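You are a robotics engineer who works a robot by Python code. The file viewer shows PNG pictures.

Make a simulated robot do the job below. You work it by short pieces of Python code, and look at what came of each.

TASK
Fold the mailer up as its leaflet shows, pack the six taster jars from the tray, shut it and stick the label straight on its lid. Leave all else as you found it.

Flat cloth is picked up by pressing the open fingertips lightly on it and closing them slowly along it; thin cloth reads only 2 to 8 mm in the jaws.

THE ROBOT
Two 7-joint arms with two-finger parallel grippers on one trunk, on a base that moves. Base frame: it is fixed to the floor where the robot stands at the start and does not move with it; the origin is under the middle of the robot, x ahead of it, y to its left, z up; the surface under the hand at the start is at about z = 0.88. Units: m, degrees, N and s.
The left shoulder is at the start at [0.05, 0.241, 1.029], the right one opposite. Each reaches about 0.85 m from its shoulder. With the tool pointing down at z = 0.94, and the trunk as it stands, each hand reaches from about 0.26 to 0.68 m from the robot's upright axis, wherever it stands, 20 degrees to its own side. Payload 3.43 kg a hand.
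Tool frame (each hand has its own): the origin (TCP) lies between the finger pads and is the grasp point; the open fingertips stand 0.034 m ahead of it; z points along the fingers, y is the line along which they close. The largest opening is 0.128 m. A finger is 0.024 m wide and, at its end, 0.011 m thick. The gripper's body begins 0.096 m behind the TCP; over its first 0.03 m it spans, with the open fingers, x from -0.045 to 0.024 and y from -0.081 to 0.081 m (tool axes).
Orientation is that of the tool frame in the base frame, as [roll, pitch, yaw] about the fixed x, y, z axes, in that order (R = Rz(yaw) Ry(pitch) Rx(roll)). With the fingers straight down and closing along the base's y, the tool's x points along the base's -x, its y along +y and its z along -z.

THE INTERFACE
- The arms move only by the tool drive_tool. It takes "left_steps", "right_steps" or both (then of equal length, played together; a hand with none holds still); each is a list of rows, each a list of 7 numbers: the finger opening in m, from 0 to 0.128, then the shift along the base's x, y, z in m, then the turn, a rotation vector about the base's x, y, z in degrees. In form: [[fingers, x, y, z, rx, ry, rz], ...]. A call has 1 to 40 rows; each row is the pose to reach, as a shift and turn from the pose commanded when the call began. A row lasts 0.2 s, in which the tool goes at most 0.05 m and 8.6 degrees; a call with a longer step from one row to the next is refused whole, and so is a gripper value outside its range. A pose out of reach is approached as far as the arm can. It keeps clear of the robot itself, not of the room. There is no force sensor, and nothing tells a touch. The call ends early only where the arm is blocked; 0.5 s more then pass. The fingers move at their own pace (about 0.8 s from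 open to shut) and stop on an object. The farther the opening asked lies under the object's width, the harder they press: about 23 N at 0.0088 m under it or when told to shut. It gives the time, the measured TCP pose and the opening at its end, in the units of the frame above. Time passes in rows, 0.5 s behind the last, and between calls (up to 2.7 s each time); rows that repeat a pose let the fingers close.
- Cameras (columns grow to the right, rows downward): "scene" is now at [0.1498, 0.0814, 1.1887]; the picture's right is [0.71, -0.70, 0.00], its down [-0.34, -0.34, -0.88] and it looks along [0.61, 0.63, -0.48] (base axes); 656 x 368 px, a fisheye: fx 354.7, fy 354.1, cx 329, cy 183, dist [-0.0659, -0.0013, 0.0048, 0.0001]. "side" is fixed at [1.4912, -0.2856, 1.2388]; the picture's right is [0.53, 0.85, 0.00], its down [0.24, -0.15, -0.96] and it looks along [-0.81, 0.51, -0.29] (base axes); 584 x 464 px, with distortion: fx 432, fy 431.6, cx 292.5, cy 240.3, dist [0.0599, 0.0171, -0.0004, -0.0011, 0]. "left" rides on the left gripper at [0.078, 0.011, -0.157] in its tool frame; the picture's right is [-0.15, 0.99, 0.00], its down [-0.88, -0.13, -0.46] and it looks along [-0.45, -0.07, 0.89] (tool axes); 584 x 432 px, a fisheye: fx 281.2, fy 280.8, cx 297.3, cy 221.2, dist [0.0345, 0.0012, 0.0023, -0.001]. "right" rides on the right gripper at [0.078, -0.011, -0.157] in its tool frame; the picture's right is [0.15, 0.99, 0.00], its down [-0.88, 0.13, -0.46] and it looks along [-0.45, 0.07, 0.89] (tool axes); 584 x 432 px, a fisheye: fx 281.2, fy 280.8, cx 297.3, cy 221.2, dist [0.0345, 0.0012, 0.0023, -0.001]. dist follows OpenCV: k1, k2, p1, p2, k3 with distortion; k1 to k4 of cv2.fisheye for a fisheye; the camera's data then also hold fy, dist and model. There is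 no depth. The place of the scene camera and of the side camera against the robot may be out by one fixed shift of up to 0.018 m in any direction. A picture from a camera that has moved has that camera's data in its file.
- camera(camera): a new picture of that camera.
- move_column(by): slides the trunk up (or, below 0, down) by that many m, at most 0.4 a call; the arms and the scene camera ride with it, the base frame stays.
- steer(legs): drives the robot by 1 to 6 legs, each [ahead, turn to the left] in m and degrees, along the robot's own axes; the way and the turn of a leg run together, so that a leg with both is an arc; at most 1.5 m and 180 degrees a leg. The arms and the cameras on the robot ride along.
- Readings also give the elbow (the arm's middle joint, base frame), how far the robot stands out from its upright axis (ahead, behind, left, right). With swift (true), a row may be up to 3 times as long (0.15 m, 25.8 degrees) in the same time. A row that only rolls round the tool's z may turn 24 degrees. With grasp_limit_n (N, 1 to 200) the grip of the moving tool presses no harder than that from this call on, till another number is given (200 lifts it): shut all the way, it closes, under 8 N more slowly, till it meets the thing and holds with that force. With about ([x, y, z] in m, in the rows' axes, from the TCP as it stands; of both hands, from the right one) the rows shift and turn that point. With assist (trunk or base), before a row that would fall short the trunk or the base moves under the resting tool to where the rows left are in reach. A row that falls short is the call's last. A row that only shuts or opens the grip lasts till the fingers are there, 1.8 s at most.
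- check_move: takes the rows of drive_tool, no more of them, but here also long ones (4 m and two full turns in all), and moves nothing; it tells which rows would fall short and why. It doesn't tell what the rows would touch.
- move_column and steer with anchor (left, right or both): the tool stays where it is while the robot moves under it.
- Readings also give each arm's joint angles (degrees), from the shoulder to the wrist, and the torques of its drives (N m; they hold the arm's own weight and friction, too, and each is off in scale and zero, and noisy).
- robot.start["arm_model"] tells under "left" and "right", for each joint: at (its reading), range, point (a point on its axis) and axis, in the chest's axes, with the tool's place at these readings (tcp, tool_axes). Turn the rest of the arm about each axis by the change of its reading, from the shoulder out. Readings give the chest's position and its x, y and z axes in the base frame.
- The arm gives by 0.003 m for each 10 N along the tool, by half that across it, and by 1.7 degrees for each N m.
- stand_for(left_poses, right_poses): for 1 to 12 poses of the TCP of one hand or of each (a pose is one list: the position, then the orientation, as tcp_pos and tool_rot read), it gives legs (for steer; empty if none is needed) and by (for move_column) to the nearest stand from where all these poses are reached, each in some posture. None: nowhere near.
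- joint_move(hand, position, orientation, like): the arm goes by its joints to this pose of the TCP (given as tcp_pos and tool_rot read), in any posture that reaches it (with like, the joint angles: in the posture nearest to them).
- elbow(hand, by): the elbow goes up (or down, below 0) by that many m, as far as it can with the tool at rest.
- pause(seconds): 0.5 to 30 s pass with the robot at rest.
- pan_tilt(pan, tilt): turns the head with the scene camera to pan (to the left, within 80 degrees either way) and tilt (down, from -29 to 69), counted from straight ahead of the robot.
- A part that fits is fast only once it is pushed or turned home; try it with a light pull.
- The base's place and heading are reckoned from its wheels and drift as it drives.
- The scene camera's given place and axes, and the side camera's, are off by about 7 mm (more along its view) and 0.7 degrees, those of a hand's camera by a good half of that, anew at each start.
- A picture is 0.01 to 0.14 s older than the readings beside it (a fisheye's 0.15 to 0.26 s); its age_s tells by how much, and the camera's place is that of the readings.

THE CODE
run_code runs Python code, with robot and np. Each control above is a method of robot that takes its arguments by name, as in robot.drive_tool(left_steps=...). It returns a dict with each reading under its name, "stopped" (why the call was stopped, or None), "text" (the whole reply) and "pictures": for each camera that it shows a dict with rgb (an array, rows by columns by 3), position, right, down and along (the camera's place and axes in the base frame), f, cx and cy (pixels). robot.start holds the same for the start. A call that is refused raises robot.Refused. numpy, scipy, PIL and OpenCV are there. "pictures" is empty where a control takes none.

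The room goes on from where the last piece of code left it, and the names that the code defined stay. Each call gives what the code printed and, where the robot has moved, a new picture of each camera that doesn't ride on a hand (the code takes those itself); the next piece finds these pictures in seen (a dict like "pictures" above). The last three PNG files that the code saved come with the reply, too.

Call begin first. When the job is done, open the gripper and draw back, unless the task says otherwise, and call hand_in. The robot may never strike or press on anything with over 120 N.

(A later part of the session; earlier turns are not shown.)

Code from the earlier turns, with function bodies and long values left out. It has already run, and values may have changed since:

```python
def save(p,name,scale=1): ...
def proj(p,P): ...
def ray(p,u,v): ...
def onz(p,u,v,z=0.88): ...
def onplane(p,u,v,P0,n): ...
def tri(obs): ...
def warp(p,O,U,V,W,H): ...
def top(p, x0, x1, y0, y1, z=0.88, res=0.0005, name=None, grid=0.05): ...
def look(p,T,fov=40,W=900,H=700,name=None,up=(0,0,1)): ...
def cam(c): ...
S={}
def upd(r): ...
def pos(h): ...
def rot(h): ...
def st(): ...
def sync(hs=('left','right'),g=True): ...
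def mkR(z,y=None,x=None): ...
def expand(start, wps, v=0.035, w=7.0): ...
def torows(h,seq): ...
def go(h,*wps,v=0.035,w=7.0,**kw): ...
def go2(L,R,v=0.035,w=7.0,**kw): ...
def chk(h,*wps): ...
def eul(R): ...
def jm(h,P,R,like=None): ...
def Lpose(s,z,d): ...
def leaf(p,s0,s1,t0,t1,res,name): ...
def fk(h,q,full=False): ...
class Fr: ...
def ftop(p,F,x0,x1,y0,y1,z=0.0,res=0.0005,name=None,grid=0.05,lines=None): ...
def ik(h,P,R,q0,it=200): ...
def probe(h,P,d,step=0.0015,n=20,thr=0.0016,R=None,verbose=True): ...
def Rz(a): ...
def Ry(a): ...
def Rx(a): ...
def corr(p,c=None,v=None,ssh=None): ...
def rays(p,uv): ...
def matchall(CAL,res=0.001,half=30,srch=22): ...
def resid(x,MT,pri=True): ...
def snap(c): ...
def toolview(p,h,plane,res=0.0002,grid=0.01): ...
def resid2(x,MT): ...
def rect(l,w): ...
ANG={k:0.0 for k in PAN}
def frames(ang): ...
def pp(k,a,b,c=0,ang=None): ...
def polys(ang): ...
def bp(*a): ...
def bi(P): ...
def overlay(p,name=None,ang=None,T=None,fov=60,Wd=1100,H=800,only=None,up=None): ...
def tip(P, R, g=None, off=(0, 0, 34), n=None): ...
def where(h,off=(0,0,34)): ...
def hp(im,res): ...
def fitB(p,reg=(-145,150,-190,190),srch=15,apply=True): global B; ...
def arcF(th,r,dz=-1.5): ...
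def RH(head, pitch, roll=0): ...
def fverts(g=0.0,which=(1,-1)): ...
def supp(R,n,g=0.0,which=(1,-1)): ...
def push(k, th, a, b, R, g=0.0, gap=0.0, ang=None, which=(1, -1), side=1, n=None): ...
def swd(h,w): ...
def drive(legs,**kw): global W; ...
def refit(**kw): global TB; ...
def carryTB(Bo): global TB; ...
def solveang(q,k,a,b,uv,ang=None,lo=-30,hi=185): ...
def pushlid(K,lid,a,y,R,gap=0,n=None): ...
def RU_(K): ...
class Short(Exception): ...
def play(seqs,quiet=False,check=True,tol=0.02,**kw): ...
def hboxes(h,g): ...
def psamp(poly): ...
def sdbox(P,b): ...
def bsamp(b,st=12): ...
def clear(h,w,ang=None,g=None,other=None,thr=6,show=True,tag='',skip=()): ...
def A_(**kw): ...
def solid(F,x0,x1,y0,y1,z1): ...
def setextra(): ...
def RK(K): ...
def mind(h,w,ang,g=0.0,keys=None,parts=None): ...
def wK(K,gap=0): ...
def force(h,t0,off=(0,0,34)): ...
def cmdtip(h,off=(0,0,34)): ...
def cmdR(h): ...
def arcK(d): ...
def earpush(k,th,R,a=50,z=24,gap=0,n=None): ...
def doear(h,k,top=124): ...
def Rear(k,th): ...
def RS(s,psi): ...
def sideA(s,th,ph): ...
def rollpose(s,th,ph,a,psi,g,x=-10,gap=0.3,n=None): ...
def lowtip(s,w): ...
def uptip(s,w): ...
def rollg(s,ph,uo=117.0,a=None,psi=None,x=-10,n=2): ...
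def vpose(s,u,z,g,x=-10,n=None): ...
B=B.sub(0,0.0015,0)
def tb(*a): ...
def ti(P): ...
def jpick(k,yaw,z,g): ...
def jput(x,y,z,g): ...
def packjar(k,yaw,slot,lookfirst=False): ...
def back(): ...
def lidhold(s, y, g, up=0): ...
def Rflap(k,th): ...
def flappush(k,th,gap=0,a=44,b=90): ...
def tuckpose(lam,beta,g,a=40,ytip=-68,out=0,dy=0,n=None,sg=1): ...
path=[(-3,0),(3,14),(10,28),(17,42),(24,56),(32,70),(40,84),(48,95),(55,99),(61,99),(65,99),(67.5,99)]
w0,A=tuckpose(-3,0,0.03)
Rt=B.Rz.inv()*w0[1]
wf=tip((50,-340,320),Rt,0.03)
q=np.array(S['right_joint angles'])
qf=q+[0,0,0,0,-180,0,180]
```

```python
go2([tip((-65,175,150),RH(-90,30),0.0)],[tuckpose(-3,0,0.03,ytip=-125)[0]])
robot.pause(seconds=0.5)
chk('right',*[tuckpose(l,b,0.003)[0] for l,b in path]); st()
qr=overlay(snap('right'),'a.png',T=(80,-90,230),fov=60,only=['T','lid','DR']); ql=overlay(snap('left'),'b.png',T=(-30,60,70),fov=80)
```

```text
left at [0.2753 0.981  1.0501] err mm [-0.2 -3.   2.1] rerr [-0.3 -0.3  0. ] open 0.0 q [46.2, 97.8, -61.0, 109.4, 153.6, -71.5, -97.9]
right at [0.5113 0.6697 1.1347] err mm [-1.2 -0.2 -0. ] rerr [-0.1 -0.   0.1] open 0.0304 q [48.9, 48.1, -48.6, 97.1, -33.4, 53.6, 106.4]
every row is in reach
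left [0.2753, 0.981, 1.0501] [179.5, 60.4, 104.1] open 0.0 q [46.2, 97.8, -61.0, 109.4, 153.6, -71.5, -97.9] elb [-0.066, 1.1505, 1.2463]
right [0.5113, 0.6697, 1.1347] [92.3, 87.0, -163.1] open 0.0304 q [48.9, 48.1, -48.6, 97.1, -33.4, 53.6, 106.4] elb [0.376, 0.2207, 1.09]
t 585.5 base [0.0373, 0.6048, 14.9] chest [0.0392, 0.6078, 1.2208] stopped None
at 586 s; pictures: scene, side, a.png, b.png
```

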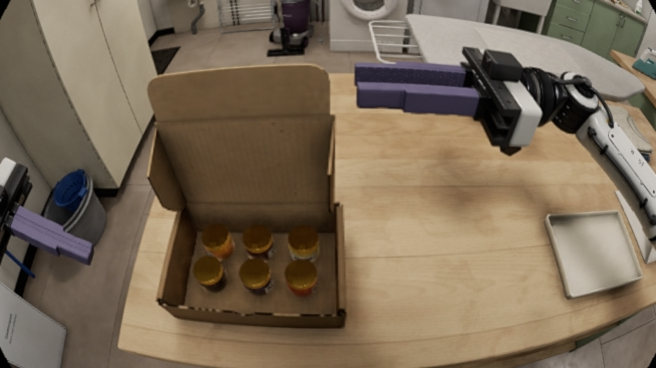

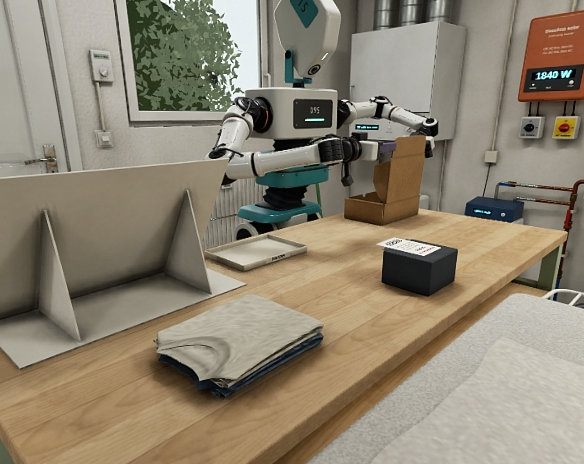

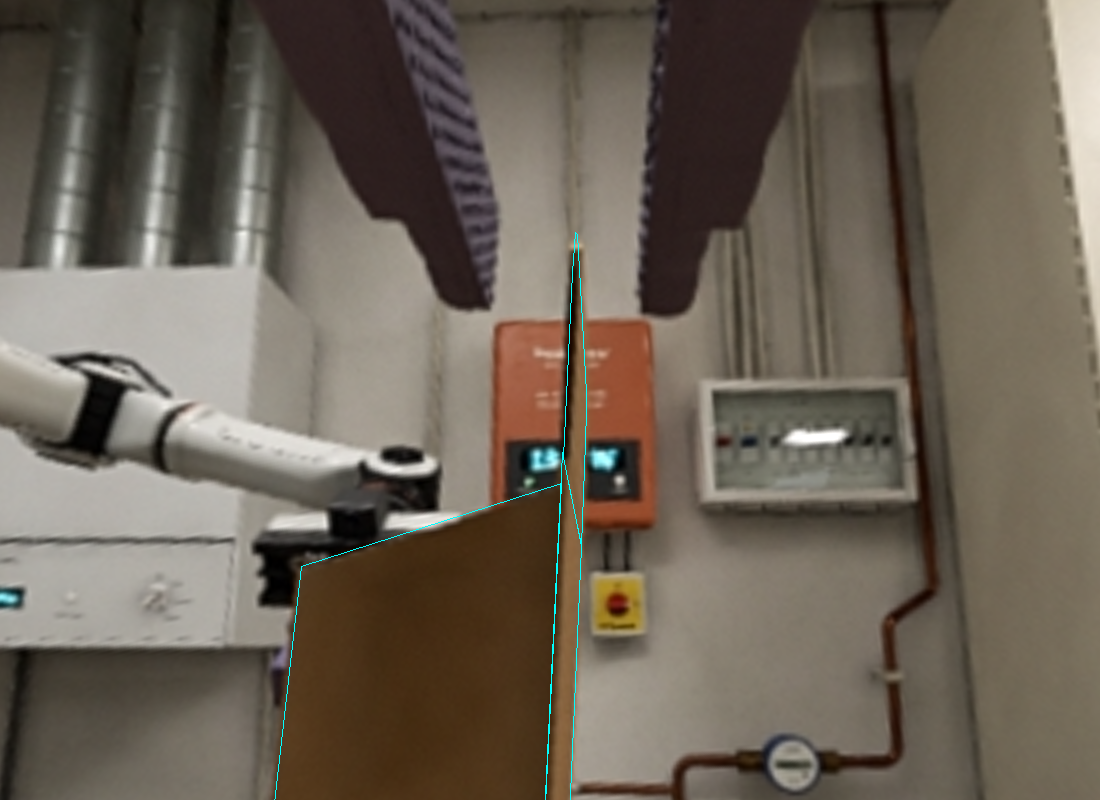

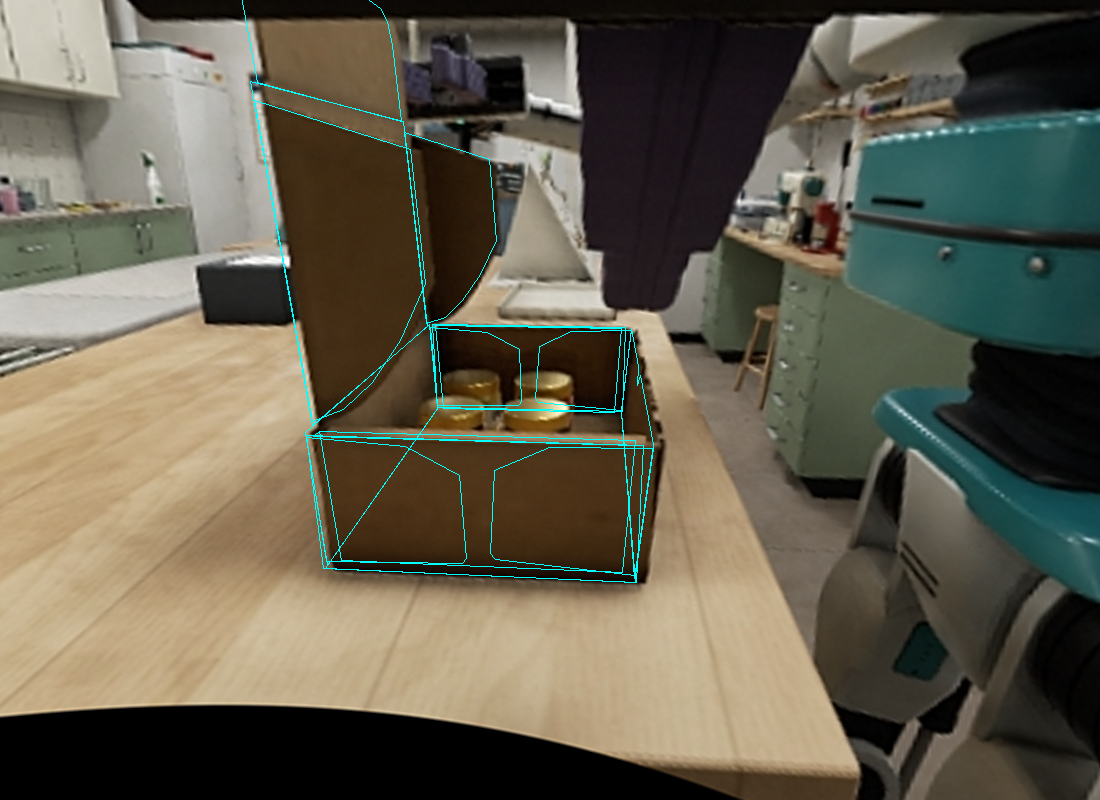

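```python
B=B.sub(-0.0015,0,0)
go('right',tuckpose(-3,0,0.03)[0],v=0.02); go('right',(None,None,0.0))
def fine(path,k=3):
    P=np.array(path,float); t=np.linspace(0,len(P)-1,(len(P)-1)*k+1); return np.stack([np.interp(t,range(len(P)),P[:,i]) for i in(0,1)],1)[1:]
go('right',*[tuckpose(l,b,0.0)[0] for l,b in fine(path[:5])],v=0.015); print('elbow',ti(S['right_elbow']))
go('right',*[tuckpose(l,b,0.0)[0] for l,b in fine(path[4:8])],v=0.015); print('elbow',ti(S['right_elbow'])); robot.pause(seconds=0.5)
ANG.update(lid=90+48-88,T=95)
ql=overlay(snap('left'),'b.png',T=(-30,60,70),fov=70); qr=overlay(snap('right'),'a.png',T=(-20,-90,90),fov=70); overlay(snap('scene'),'c.png',T=(0,0,80),fov=60)
```

```text
right at [0.4962 0.7243 1.1339] err mm [-0.6 -0.4 -0.8] rerr [-0.2  0.1  0. ] open 0.0304 q [52.0, 41.9, -53.5, 98.4, -38.1, 46.2, 109.7]
right at [0.4962 0.7242 1.1339] err mm [-0.6 -0.5 -0.8] rerr [-0.2  0.1  0.1] open 0.0021 q [52.0, 41.9, -53.4, 98.4, -38.1, 46.2, 109.7]
right at [0.3924 0.6965 1.0911] err mm [-0.2 -1.3  1.6] rerr [ 0.3  0.1 -0.5] open 0.0021 q [23.1, 44.2, -35.9, 120.5, -56.5, 43.4, 34.2]
elbow [ -89.9331 -753.8598  136.5   ]
right at [0.3583 0.689  1.016 ] err mm [-2.2 -0.5  0.6] rerr [ 0.4 -0.1  0.1] open 0.0021 q [4.0, 35.0, -26.3, 118.3, -65.3, 53.4, -37.6]
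elbow [-162.0863 -715.5092   84.5   ]
at 595 s; pictures: scene, side, b.png, a.png, c.png
```

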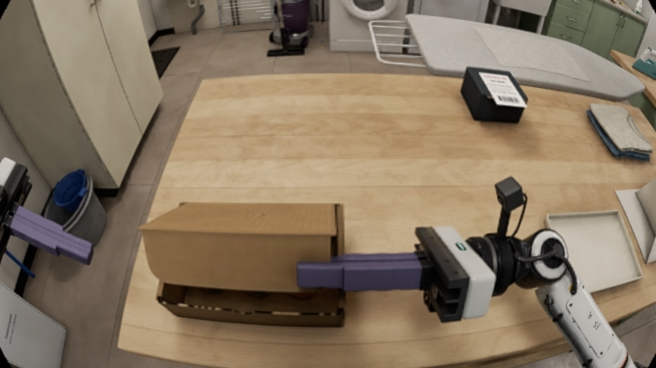

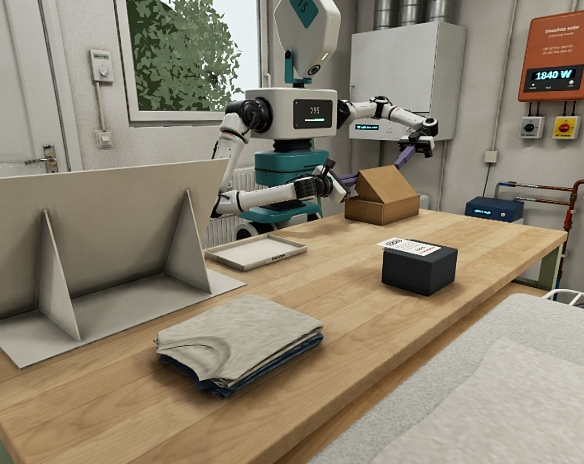

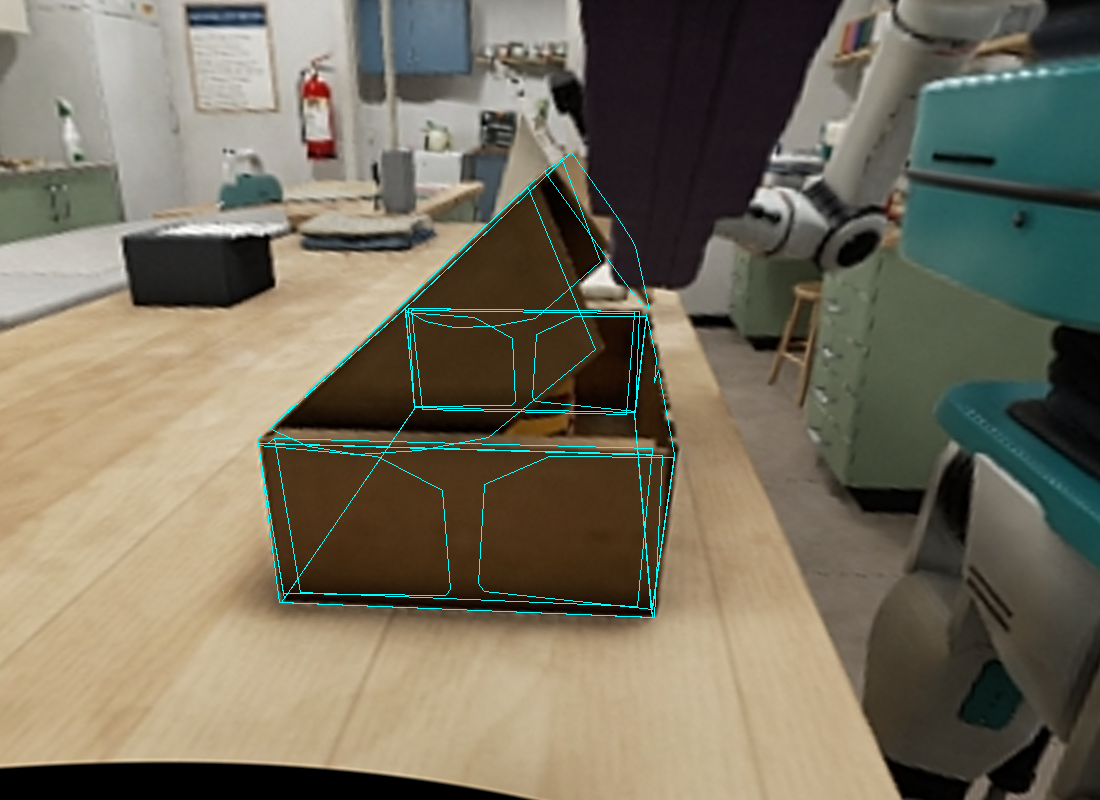

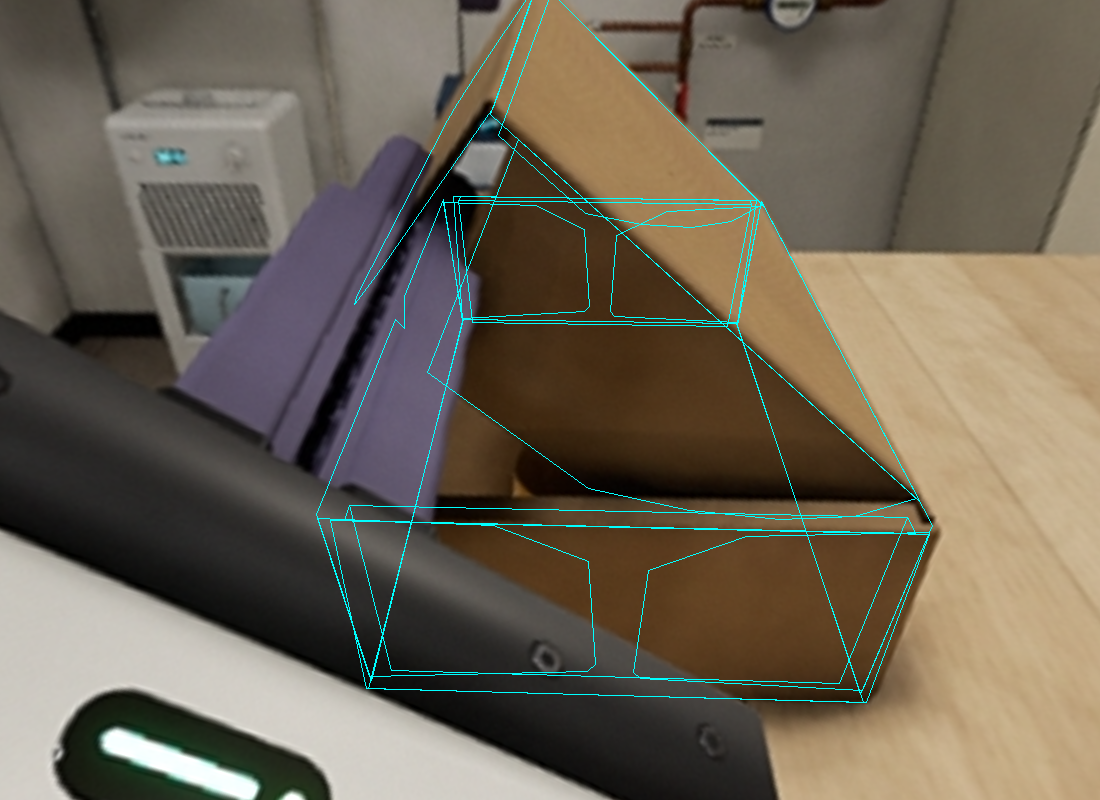

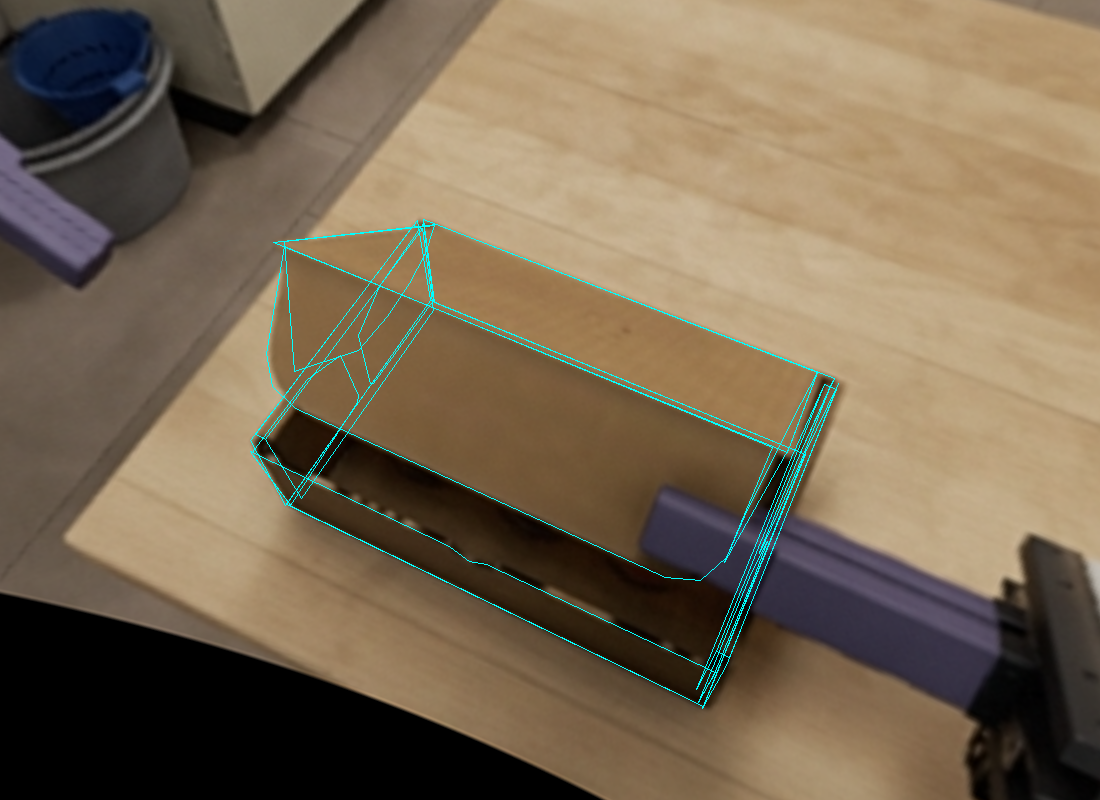

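```python
go2([tip((-66,175,130),RH(-90,30),0.11,n=4)],[tuckpose(l,b,0.0)[0] for l,b in fine([(48,95),(55,98),(60,98.5),(63.5,98.5)])],v=0.012); print('elbow',ti(S['right_elbow'])); robot.pause(seconds=0.5)
ANG.update(lid=90+63.5-88,T=98.5)
pl=snap('left'); ql=overlay(pl,'b.png',T=(-70,90,75),fov=30,only=[]); overlay(pl,'a.png',T=(-70,90,75),fov=30,only=['T','F','lid','L']); overlay(snap('scene'),'c.png',T=(-40,0,80),fov=50,only=[]); print(bi(pl['position']))
```

```text
left at [0.2716 0.9817 1.0293] err mm [-1.5 -1.7  1.3] rerr [0.1 0.1 0.1] open 0.1098 q [44.8, 97.2, -62.8, 109.0, 152.9, -70.1, -100.1]
right at [0.3512 0.6861 0.9774] err mm [ 0.5 -0.8  0.2] rerr [0.3 0.4 0.2] open 0.0021 q [-1.0, 31.5, -24.6, 114.2, -66.6, 57.3, -62.5]
elbow [-182.7083 -702.5007   71.6   ]
[-54.6043 378.29   161.3281]
at 597 s; pictures: scene, side, b.png, a.png, c.png
```

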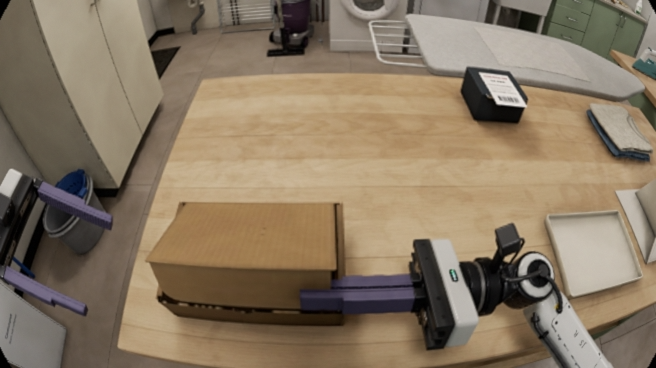

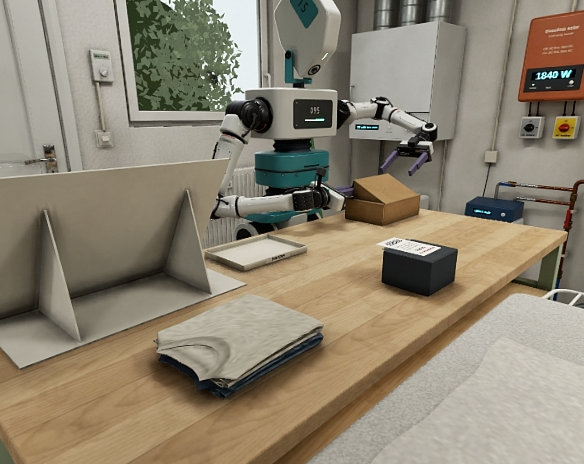

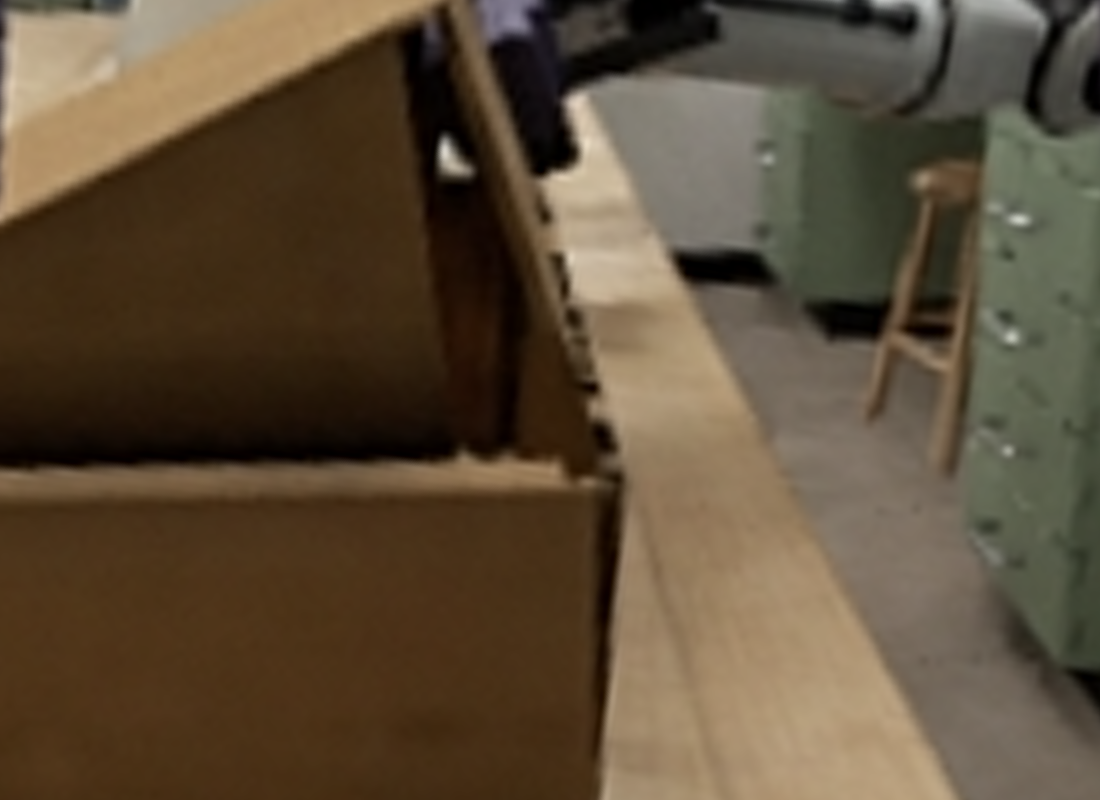

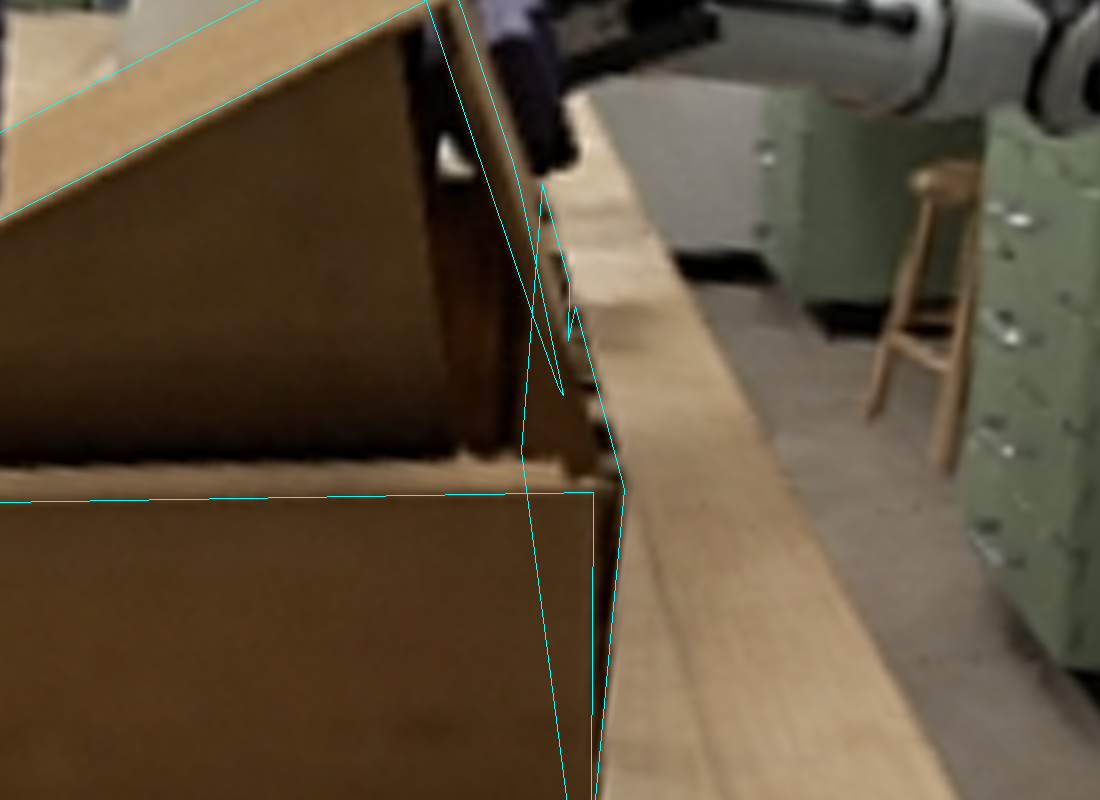

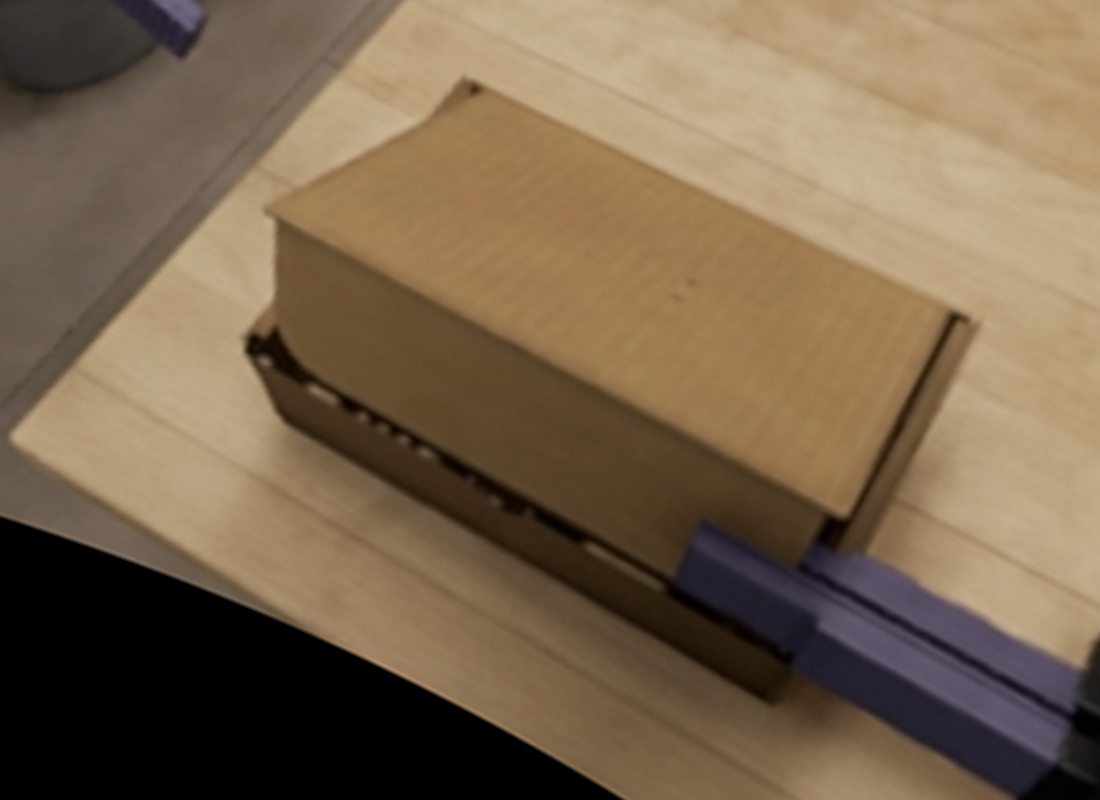

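```python
import inspect
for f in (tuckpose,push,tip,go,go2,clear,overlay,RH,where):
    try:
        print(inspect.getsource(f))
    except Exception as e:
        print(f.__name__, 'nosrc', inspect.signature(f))
print(ANG)
st()
p=snap('left'); save(p['rgb'],'l.png') if False else None
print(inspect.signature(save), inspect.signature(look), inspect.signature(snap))
```

```text
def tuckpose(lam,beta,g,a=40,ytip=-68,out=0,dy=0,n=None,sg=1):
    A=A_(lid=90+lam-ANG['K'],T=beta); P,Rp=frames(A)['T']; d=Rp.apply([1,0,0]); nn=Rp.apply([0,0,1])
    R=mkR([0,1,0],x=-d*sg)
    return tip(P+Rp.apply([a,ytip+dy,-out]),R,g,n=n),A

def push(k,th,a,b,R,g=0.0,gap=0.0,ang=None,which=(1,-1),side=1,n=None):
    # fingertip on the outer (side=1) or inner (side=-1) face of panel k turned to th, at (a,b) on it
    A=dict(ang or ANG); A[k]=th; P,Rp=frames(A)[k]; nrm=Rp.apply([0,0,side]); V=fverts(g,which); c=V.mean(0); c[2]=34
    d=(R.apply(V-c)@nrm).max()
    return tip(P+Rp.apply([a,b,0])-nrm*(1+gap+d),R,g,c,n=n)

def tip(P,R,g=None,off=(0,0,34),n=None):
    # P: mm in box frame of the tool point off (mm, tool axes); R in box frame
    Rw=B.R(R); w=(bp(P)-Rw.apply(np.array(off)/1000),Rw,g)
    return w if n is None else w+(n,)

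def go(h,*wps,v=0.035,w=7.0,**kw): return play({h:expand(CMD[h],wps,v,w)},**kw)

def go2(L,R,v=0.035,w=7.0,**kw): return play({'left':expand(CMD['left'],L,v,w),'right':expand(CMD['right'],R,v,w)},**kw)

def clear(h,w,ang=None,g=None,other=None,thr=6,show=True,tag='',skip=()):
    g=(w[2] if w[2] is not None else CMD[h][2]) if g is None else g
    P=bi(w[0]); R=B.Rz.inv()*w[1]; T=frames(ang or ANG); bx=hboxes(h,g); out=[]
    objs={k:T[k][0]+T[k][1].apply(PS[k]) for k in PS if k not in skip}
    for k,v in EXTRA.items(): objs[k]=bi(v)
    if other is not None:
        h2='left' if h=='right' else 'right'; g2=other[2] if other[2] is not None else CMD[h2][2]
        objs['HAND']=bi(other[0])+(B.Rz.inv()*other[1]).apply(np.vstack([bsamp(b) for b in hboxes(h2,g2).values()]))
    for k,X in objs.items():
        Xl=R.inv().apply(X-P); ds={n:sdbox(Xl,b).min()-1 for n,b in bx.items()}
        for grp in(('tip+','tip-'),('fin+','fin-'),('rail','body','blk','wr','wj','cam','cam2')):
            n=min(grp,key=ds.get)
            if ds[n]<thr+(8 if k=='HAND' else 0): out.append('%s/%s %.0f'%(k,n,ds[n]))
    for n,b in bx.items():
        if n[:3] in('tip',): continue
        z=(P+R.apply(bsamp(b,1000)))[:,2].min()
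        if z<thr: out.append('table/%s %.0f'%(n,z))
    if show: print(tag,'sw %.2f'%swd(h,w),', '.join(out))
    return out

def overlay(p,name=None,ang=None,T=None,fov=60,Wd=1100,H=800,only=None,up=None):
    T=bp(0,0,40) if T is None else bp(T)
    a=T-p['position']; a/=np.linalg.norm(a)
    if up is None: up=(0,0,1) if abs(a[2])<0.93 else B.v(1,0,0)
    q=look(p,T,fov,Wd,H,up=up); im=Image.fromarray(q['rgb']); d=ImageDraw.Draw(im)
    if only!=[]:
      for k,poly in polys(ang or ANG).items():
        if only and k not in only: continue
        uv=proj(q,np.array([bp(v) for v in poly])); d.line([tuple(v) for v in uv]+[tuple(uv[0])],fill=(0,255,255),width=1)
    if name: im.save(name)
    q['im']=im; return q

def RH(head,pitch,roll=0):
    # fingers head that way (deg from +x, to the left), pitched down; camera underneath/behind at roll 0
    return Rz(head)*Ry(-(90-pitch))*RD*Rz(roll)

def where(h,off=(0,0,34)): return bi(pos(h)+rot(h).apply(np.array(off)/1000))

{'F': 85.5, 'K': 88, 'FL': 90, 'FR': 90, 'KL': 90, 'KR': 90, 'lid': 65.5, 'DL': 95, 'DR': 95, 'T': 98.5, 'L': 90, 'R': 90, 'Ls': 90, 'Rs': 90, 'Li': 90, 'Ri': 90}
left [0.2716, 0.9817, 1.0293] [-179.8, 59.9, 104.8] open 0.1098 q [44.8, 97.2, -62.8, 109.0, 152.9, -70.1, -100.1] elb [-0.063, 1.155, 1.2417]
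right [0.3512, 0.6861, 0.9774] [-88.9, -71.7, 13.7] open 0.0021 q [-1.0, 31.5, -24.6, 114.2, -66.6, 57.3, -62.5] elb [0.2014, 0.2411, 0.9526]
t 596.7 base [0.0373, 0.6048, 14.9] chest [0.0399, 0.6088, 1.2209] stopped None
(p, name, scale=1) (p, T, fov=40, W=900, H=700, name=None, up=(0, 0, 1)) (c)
at 597 s; pictures: none, as the robot has not moved
```

```python
pl=snap('left'); ps=snap('scene'); pr=snap('right')
overlay(pl,'a.png',T=(-60,0,80),fov=60,only=['F','T'])
overlay(ps,'b.png',T=(-20,0,80),fov=60,only=[])
overlay(pr,'c.png',T=(-60,0,80),fov=70,only=[])
```

```text
at 597 s; pictures: a.png, b.png, c.png
```

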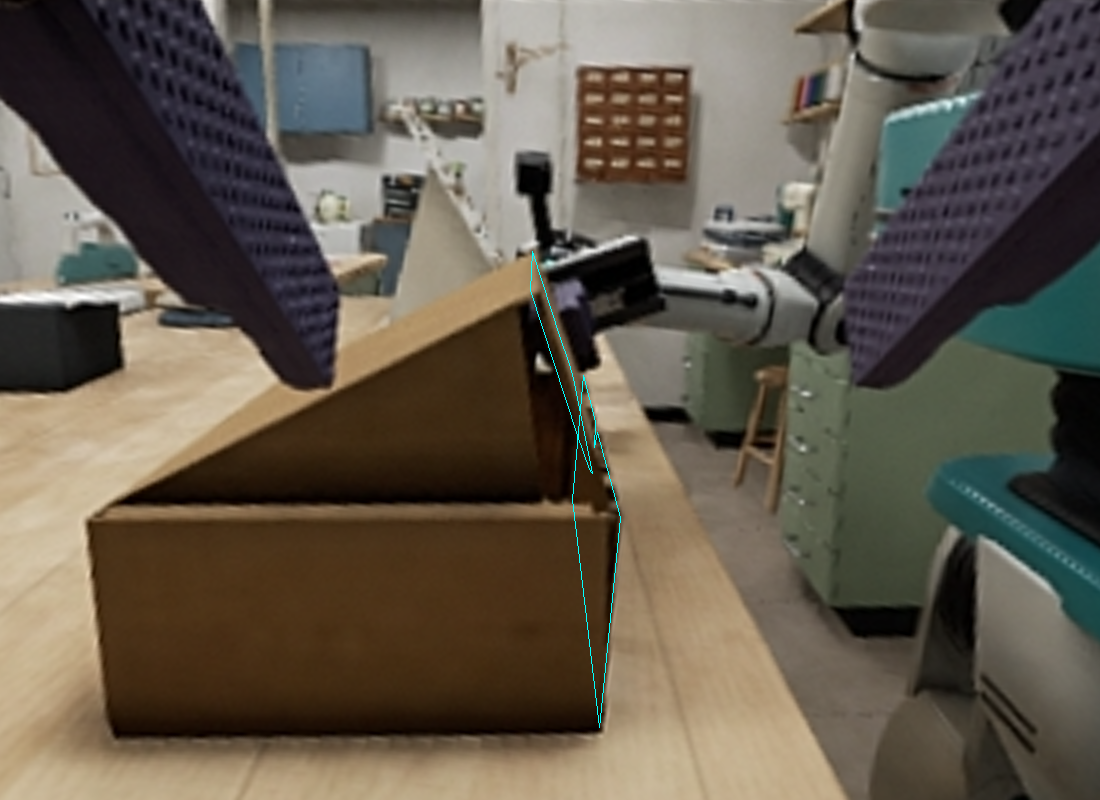

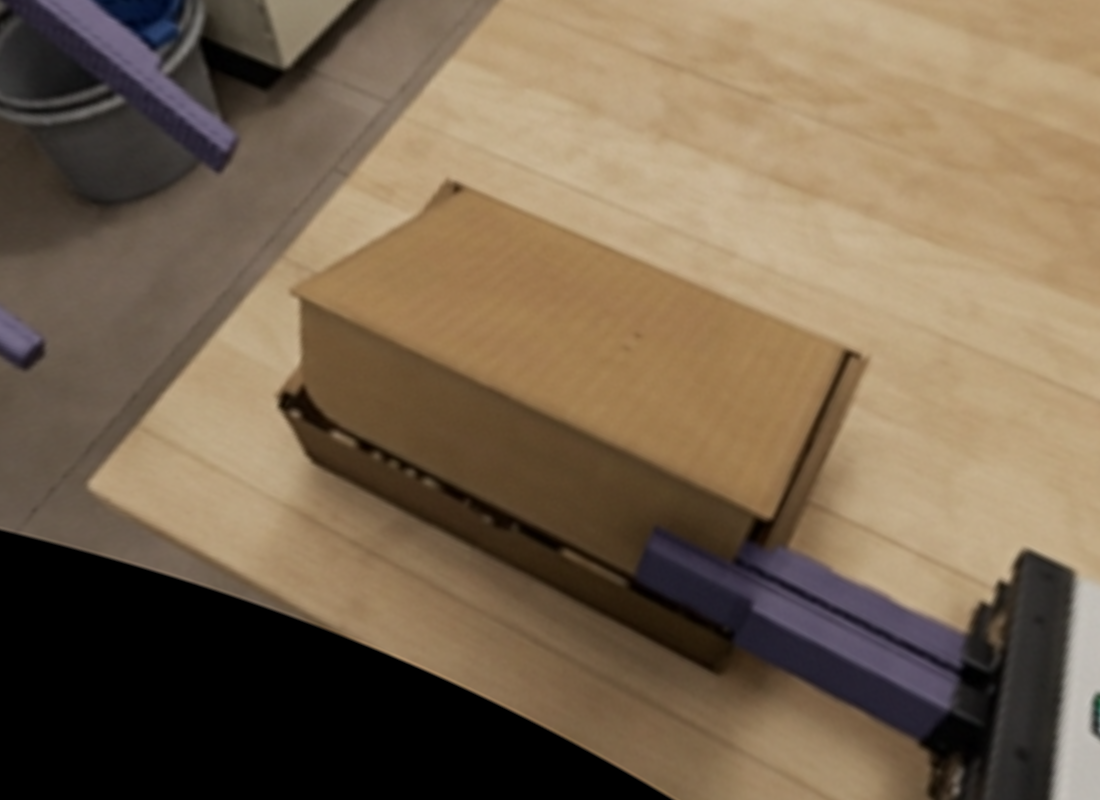

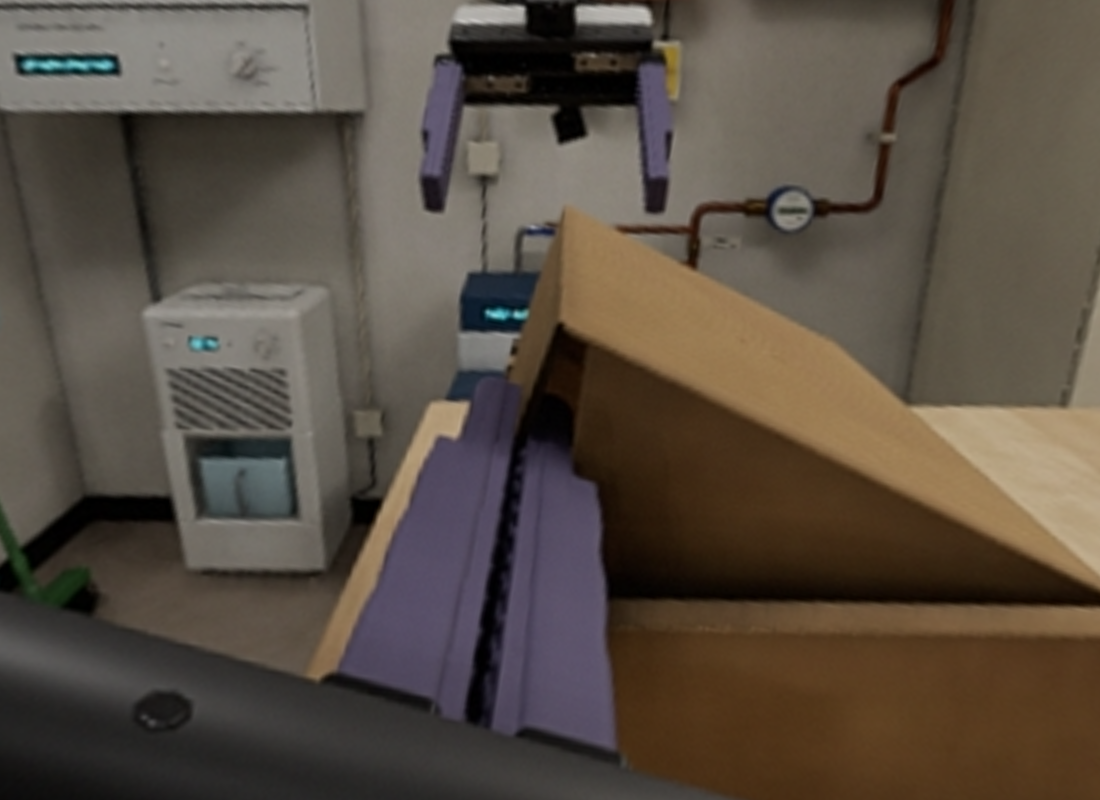

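```python
for lam,be in ((63.5,98.5),(65,99.5),(66.5,100),(67.5,100),(68.5,100)):
    w,A=tuckpose(lam,be,0.0); P,Rp=frames(A)['T']; Pf,Rf=frames(A)['F']
    print(lam,be,'tip',np.round(P+Rp.apply([64,0,0]),1),'front top',np.round(Pf+Rf.apply([68,0,0]),1))
    clear('right',w,A,skip=('T',),thr=4)
t0=S['time'] if 'time' in S else None
wps=[tuckpose(64.5,99.5,0.0,n=2)[0],tuckpose(66,100,0.0,n=3)[0],tuckpose(67.5,100,0.0,n=3)[0]]
go('right',*wps)
ANG.update(tuckpose(67.5,100,0.0)[1])
print(where('right'),cmdtip('right'))
pl=snap('left'); ps=snap('scene'); pr=snap('right')
overlay(pl,'a.png',T=(-60,0,80),fov=30,only=[])
overlay(ps,'b.png',T=(-50,0,80),fov=45,only=[])
```

```text
63.5 98.5 tip [-72.5   0.   73.3] front top [-79.    0.   68.8]
 sw 0.36 DR/tip+ 0
65 99.5 tip [-71.5   0.   69.1] front top [-79.    0.   68.8]
 sw 0.37 DR/tip+ -0
66.5 100 tip [-70.9   0.   65.1] front top [-79.    0.   68.8]
 sw 0.37 DR/tip+ -0, R/fin+ 3, Rs/tip+ 4, Rs/fin+ 3, Ri/tip+ 4, Ri/fin+ 3
67.5 100 tip [-70.8   0.   62.6] front top [-79.    0.   68.8]
 sw 0.37 FR/fin+ 3, DR/tip+ -0, R/fin+ 0, Rs/tip+ 2, Rs/fin+ 0, Ri/tip+ 2, Ri/fin+ 1
68.5 100 tip [-70.6   0.   60. ] front top [-79.    0.   68.8]
 sw 0.37 FR/tip+ 2, FR/fin+ 1, DR/tip+ -0, R/tip+ 4, R/fin+ -1, Rs/tip+ -1, Rs/fin+ -1, Ri/tip+ -1, Ri/fin+ 0
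right at [0.3491 0.6856 0.9678] err mm [-1.2 -1.2  0.8] rerr [0.2 0.8 0.2] open 0.0021 q [-1.7, 30.4, -24.2, 112.8, -66.8, 58.3, -69.2]
[-67.1009 -68.8734  87.0303] [-65.5882 -68.      86.0125]
at 599 s; pictures: scene, side, a.png, b.png
```

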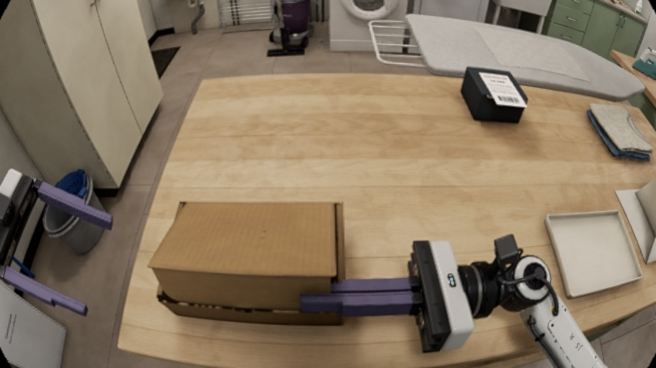

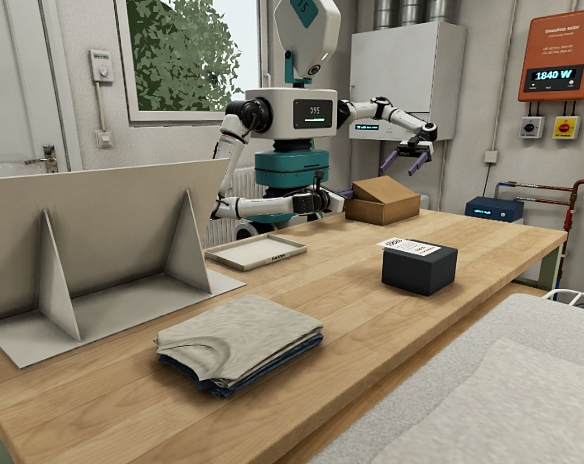

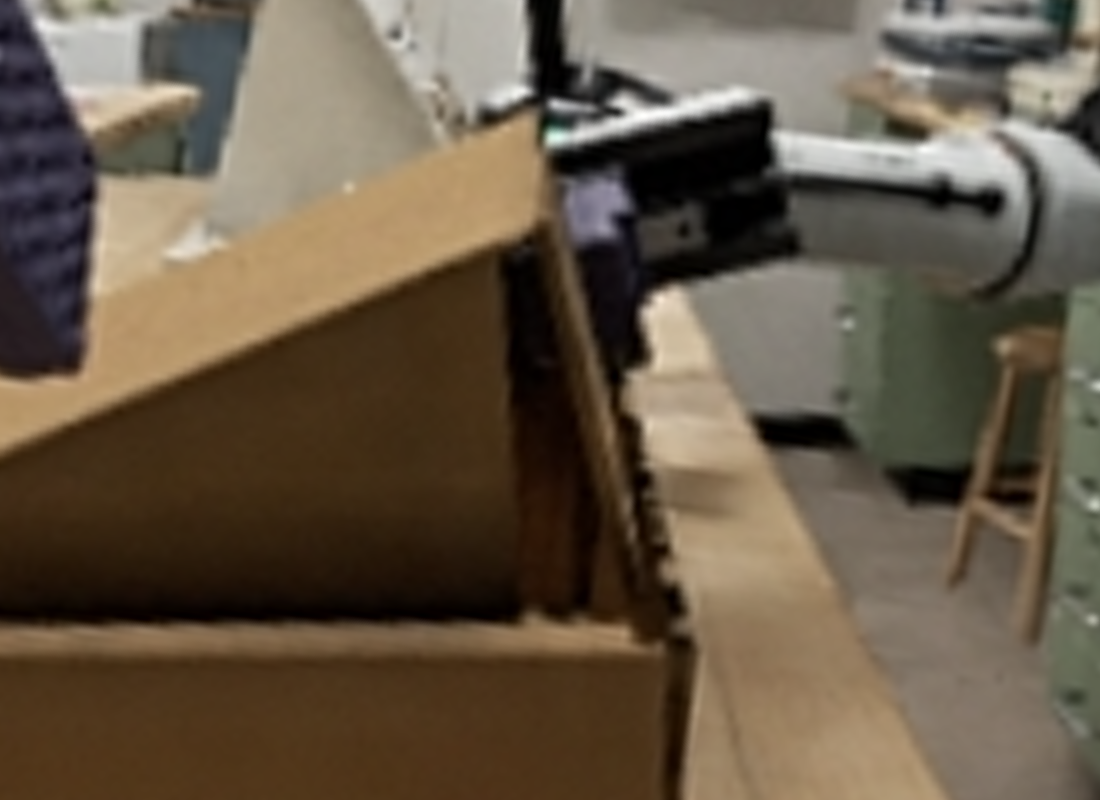

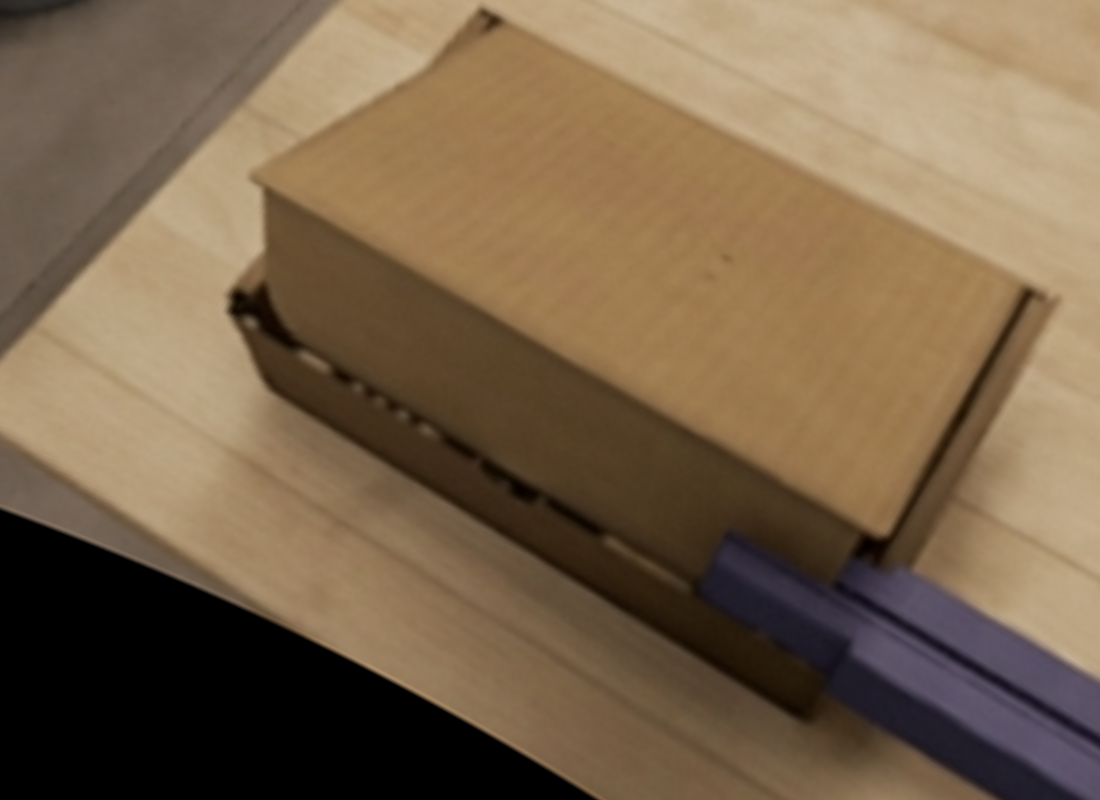

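```python
Rl=RH(-90,70)
wr=tuckpose(67.5,100,0.0)[0]
w0=tip((-66,175,200),RH(-90,45),0.0)
w1=push('lid',69.5,122,15,Rl,0.0,gap=45)
w2=push('lid',69.5,122,15,Rl,0.0,gap=6)
w3=push('lid',69.5,122,15,Rl,0.0,gap=0)
for w in (w0,w1,w2,w3): 
    print(np.round(bi(w[0]),1)); clear('left',w,other=wr)
for lam in (75,85,90):
    A=A_(lid=90+lam-88); w=push('lid',90+lam-88,122,15,Rl,0.0); clear('left',w,A,tag=str(lam))
print(chk('left',w0,w1,w2,w3,push('lid',92,122,15,Rl,0.0)))
```

```text
[-66. 199. 224.]
 sw 0.36 
[-16.4  26.6 197.4]
 sw 0.33 
[-31.3  26.6 161.4]
 sw 0.31 lid/tip- 5
[-33.6  26.6 155.9]
 sw 0.31 lid/tip- -1
75 sw 0.30 lid/tip- -0
85 sw 0.29 lid/tip- 0
90 sw 0.29 lid/tip+ 0
every row is in reach
{'stopped': None, 'text': 'every row is in reach', 'every row is in reach': '', 'pictures': {}}
at 599 s; pictures: scene, side
```

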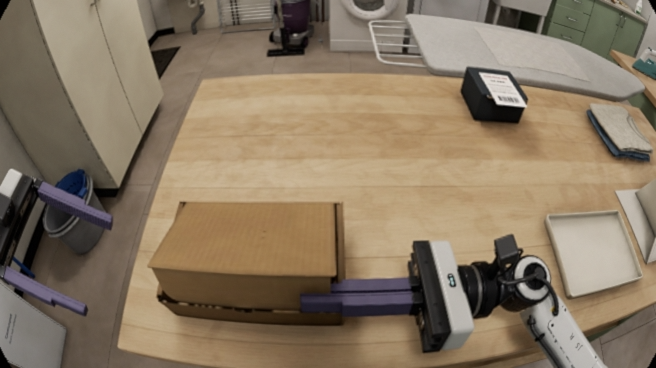

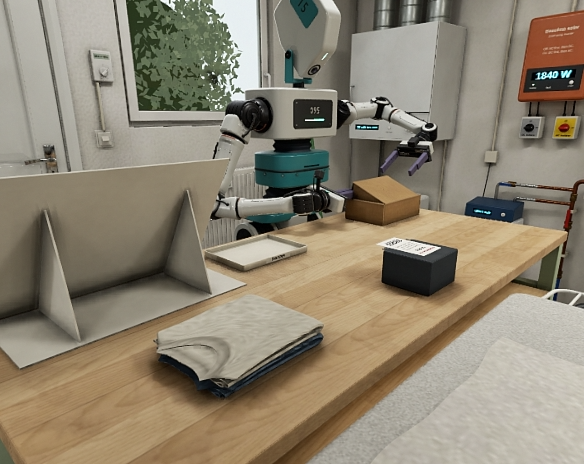

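```python
go('left',w0,w1,push('lid',69.5,122,15,Rl,0.0,gap=4,n=4))
print(where('left'),cmdtip('left'))
pl=snap('left'); ps=snap('scene'); pr=snap('right')
overlay(pr,'a.png',T=(-40,0,110),fov=40,only=['lid'])
overlay(pl,'b.png',T=(-30,0,100),fov=70,only=[])
```

```text
left at [0.3508 0.8188 1.042 ] err mm [ 0.3 -0.9  1.5] rerr [-0.2 -0.3 -0.2] open 0.0 q [70.0, 49.8, -58.0, 126.6, 95.1, -91.3, -16.5]
[-31.9488  13.8601 129.112 ] [-32.0692  15.     127.5964]
at 602 s; pictures: scene, side, a.png, b.png
```

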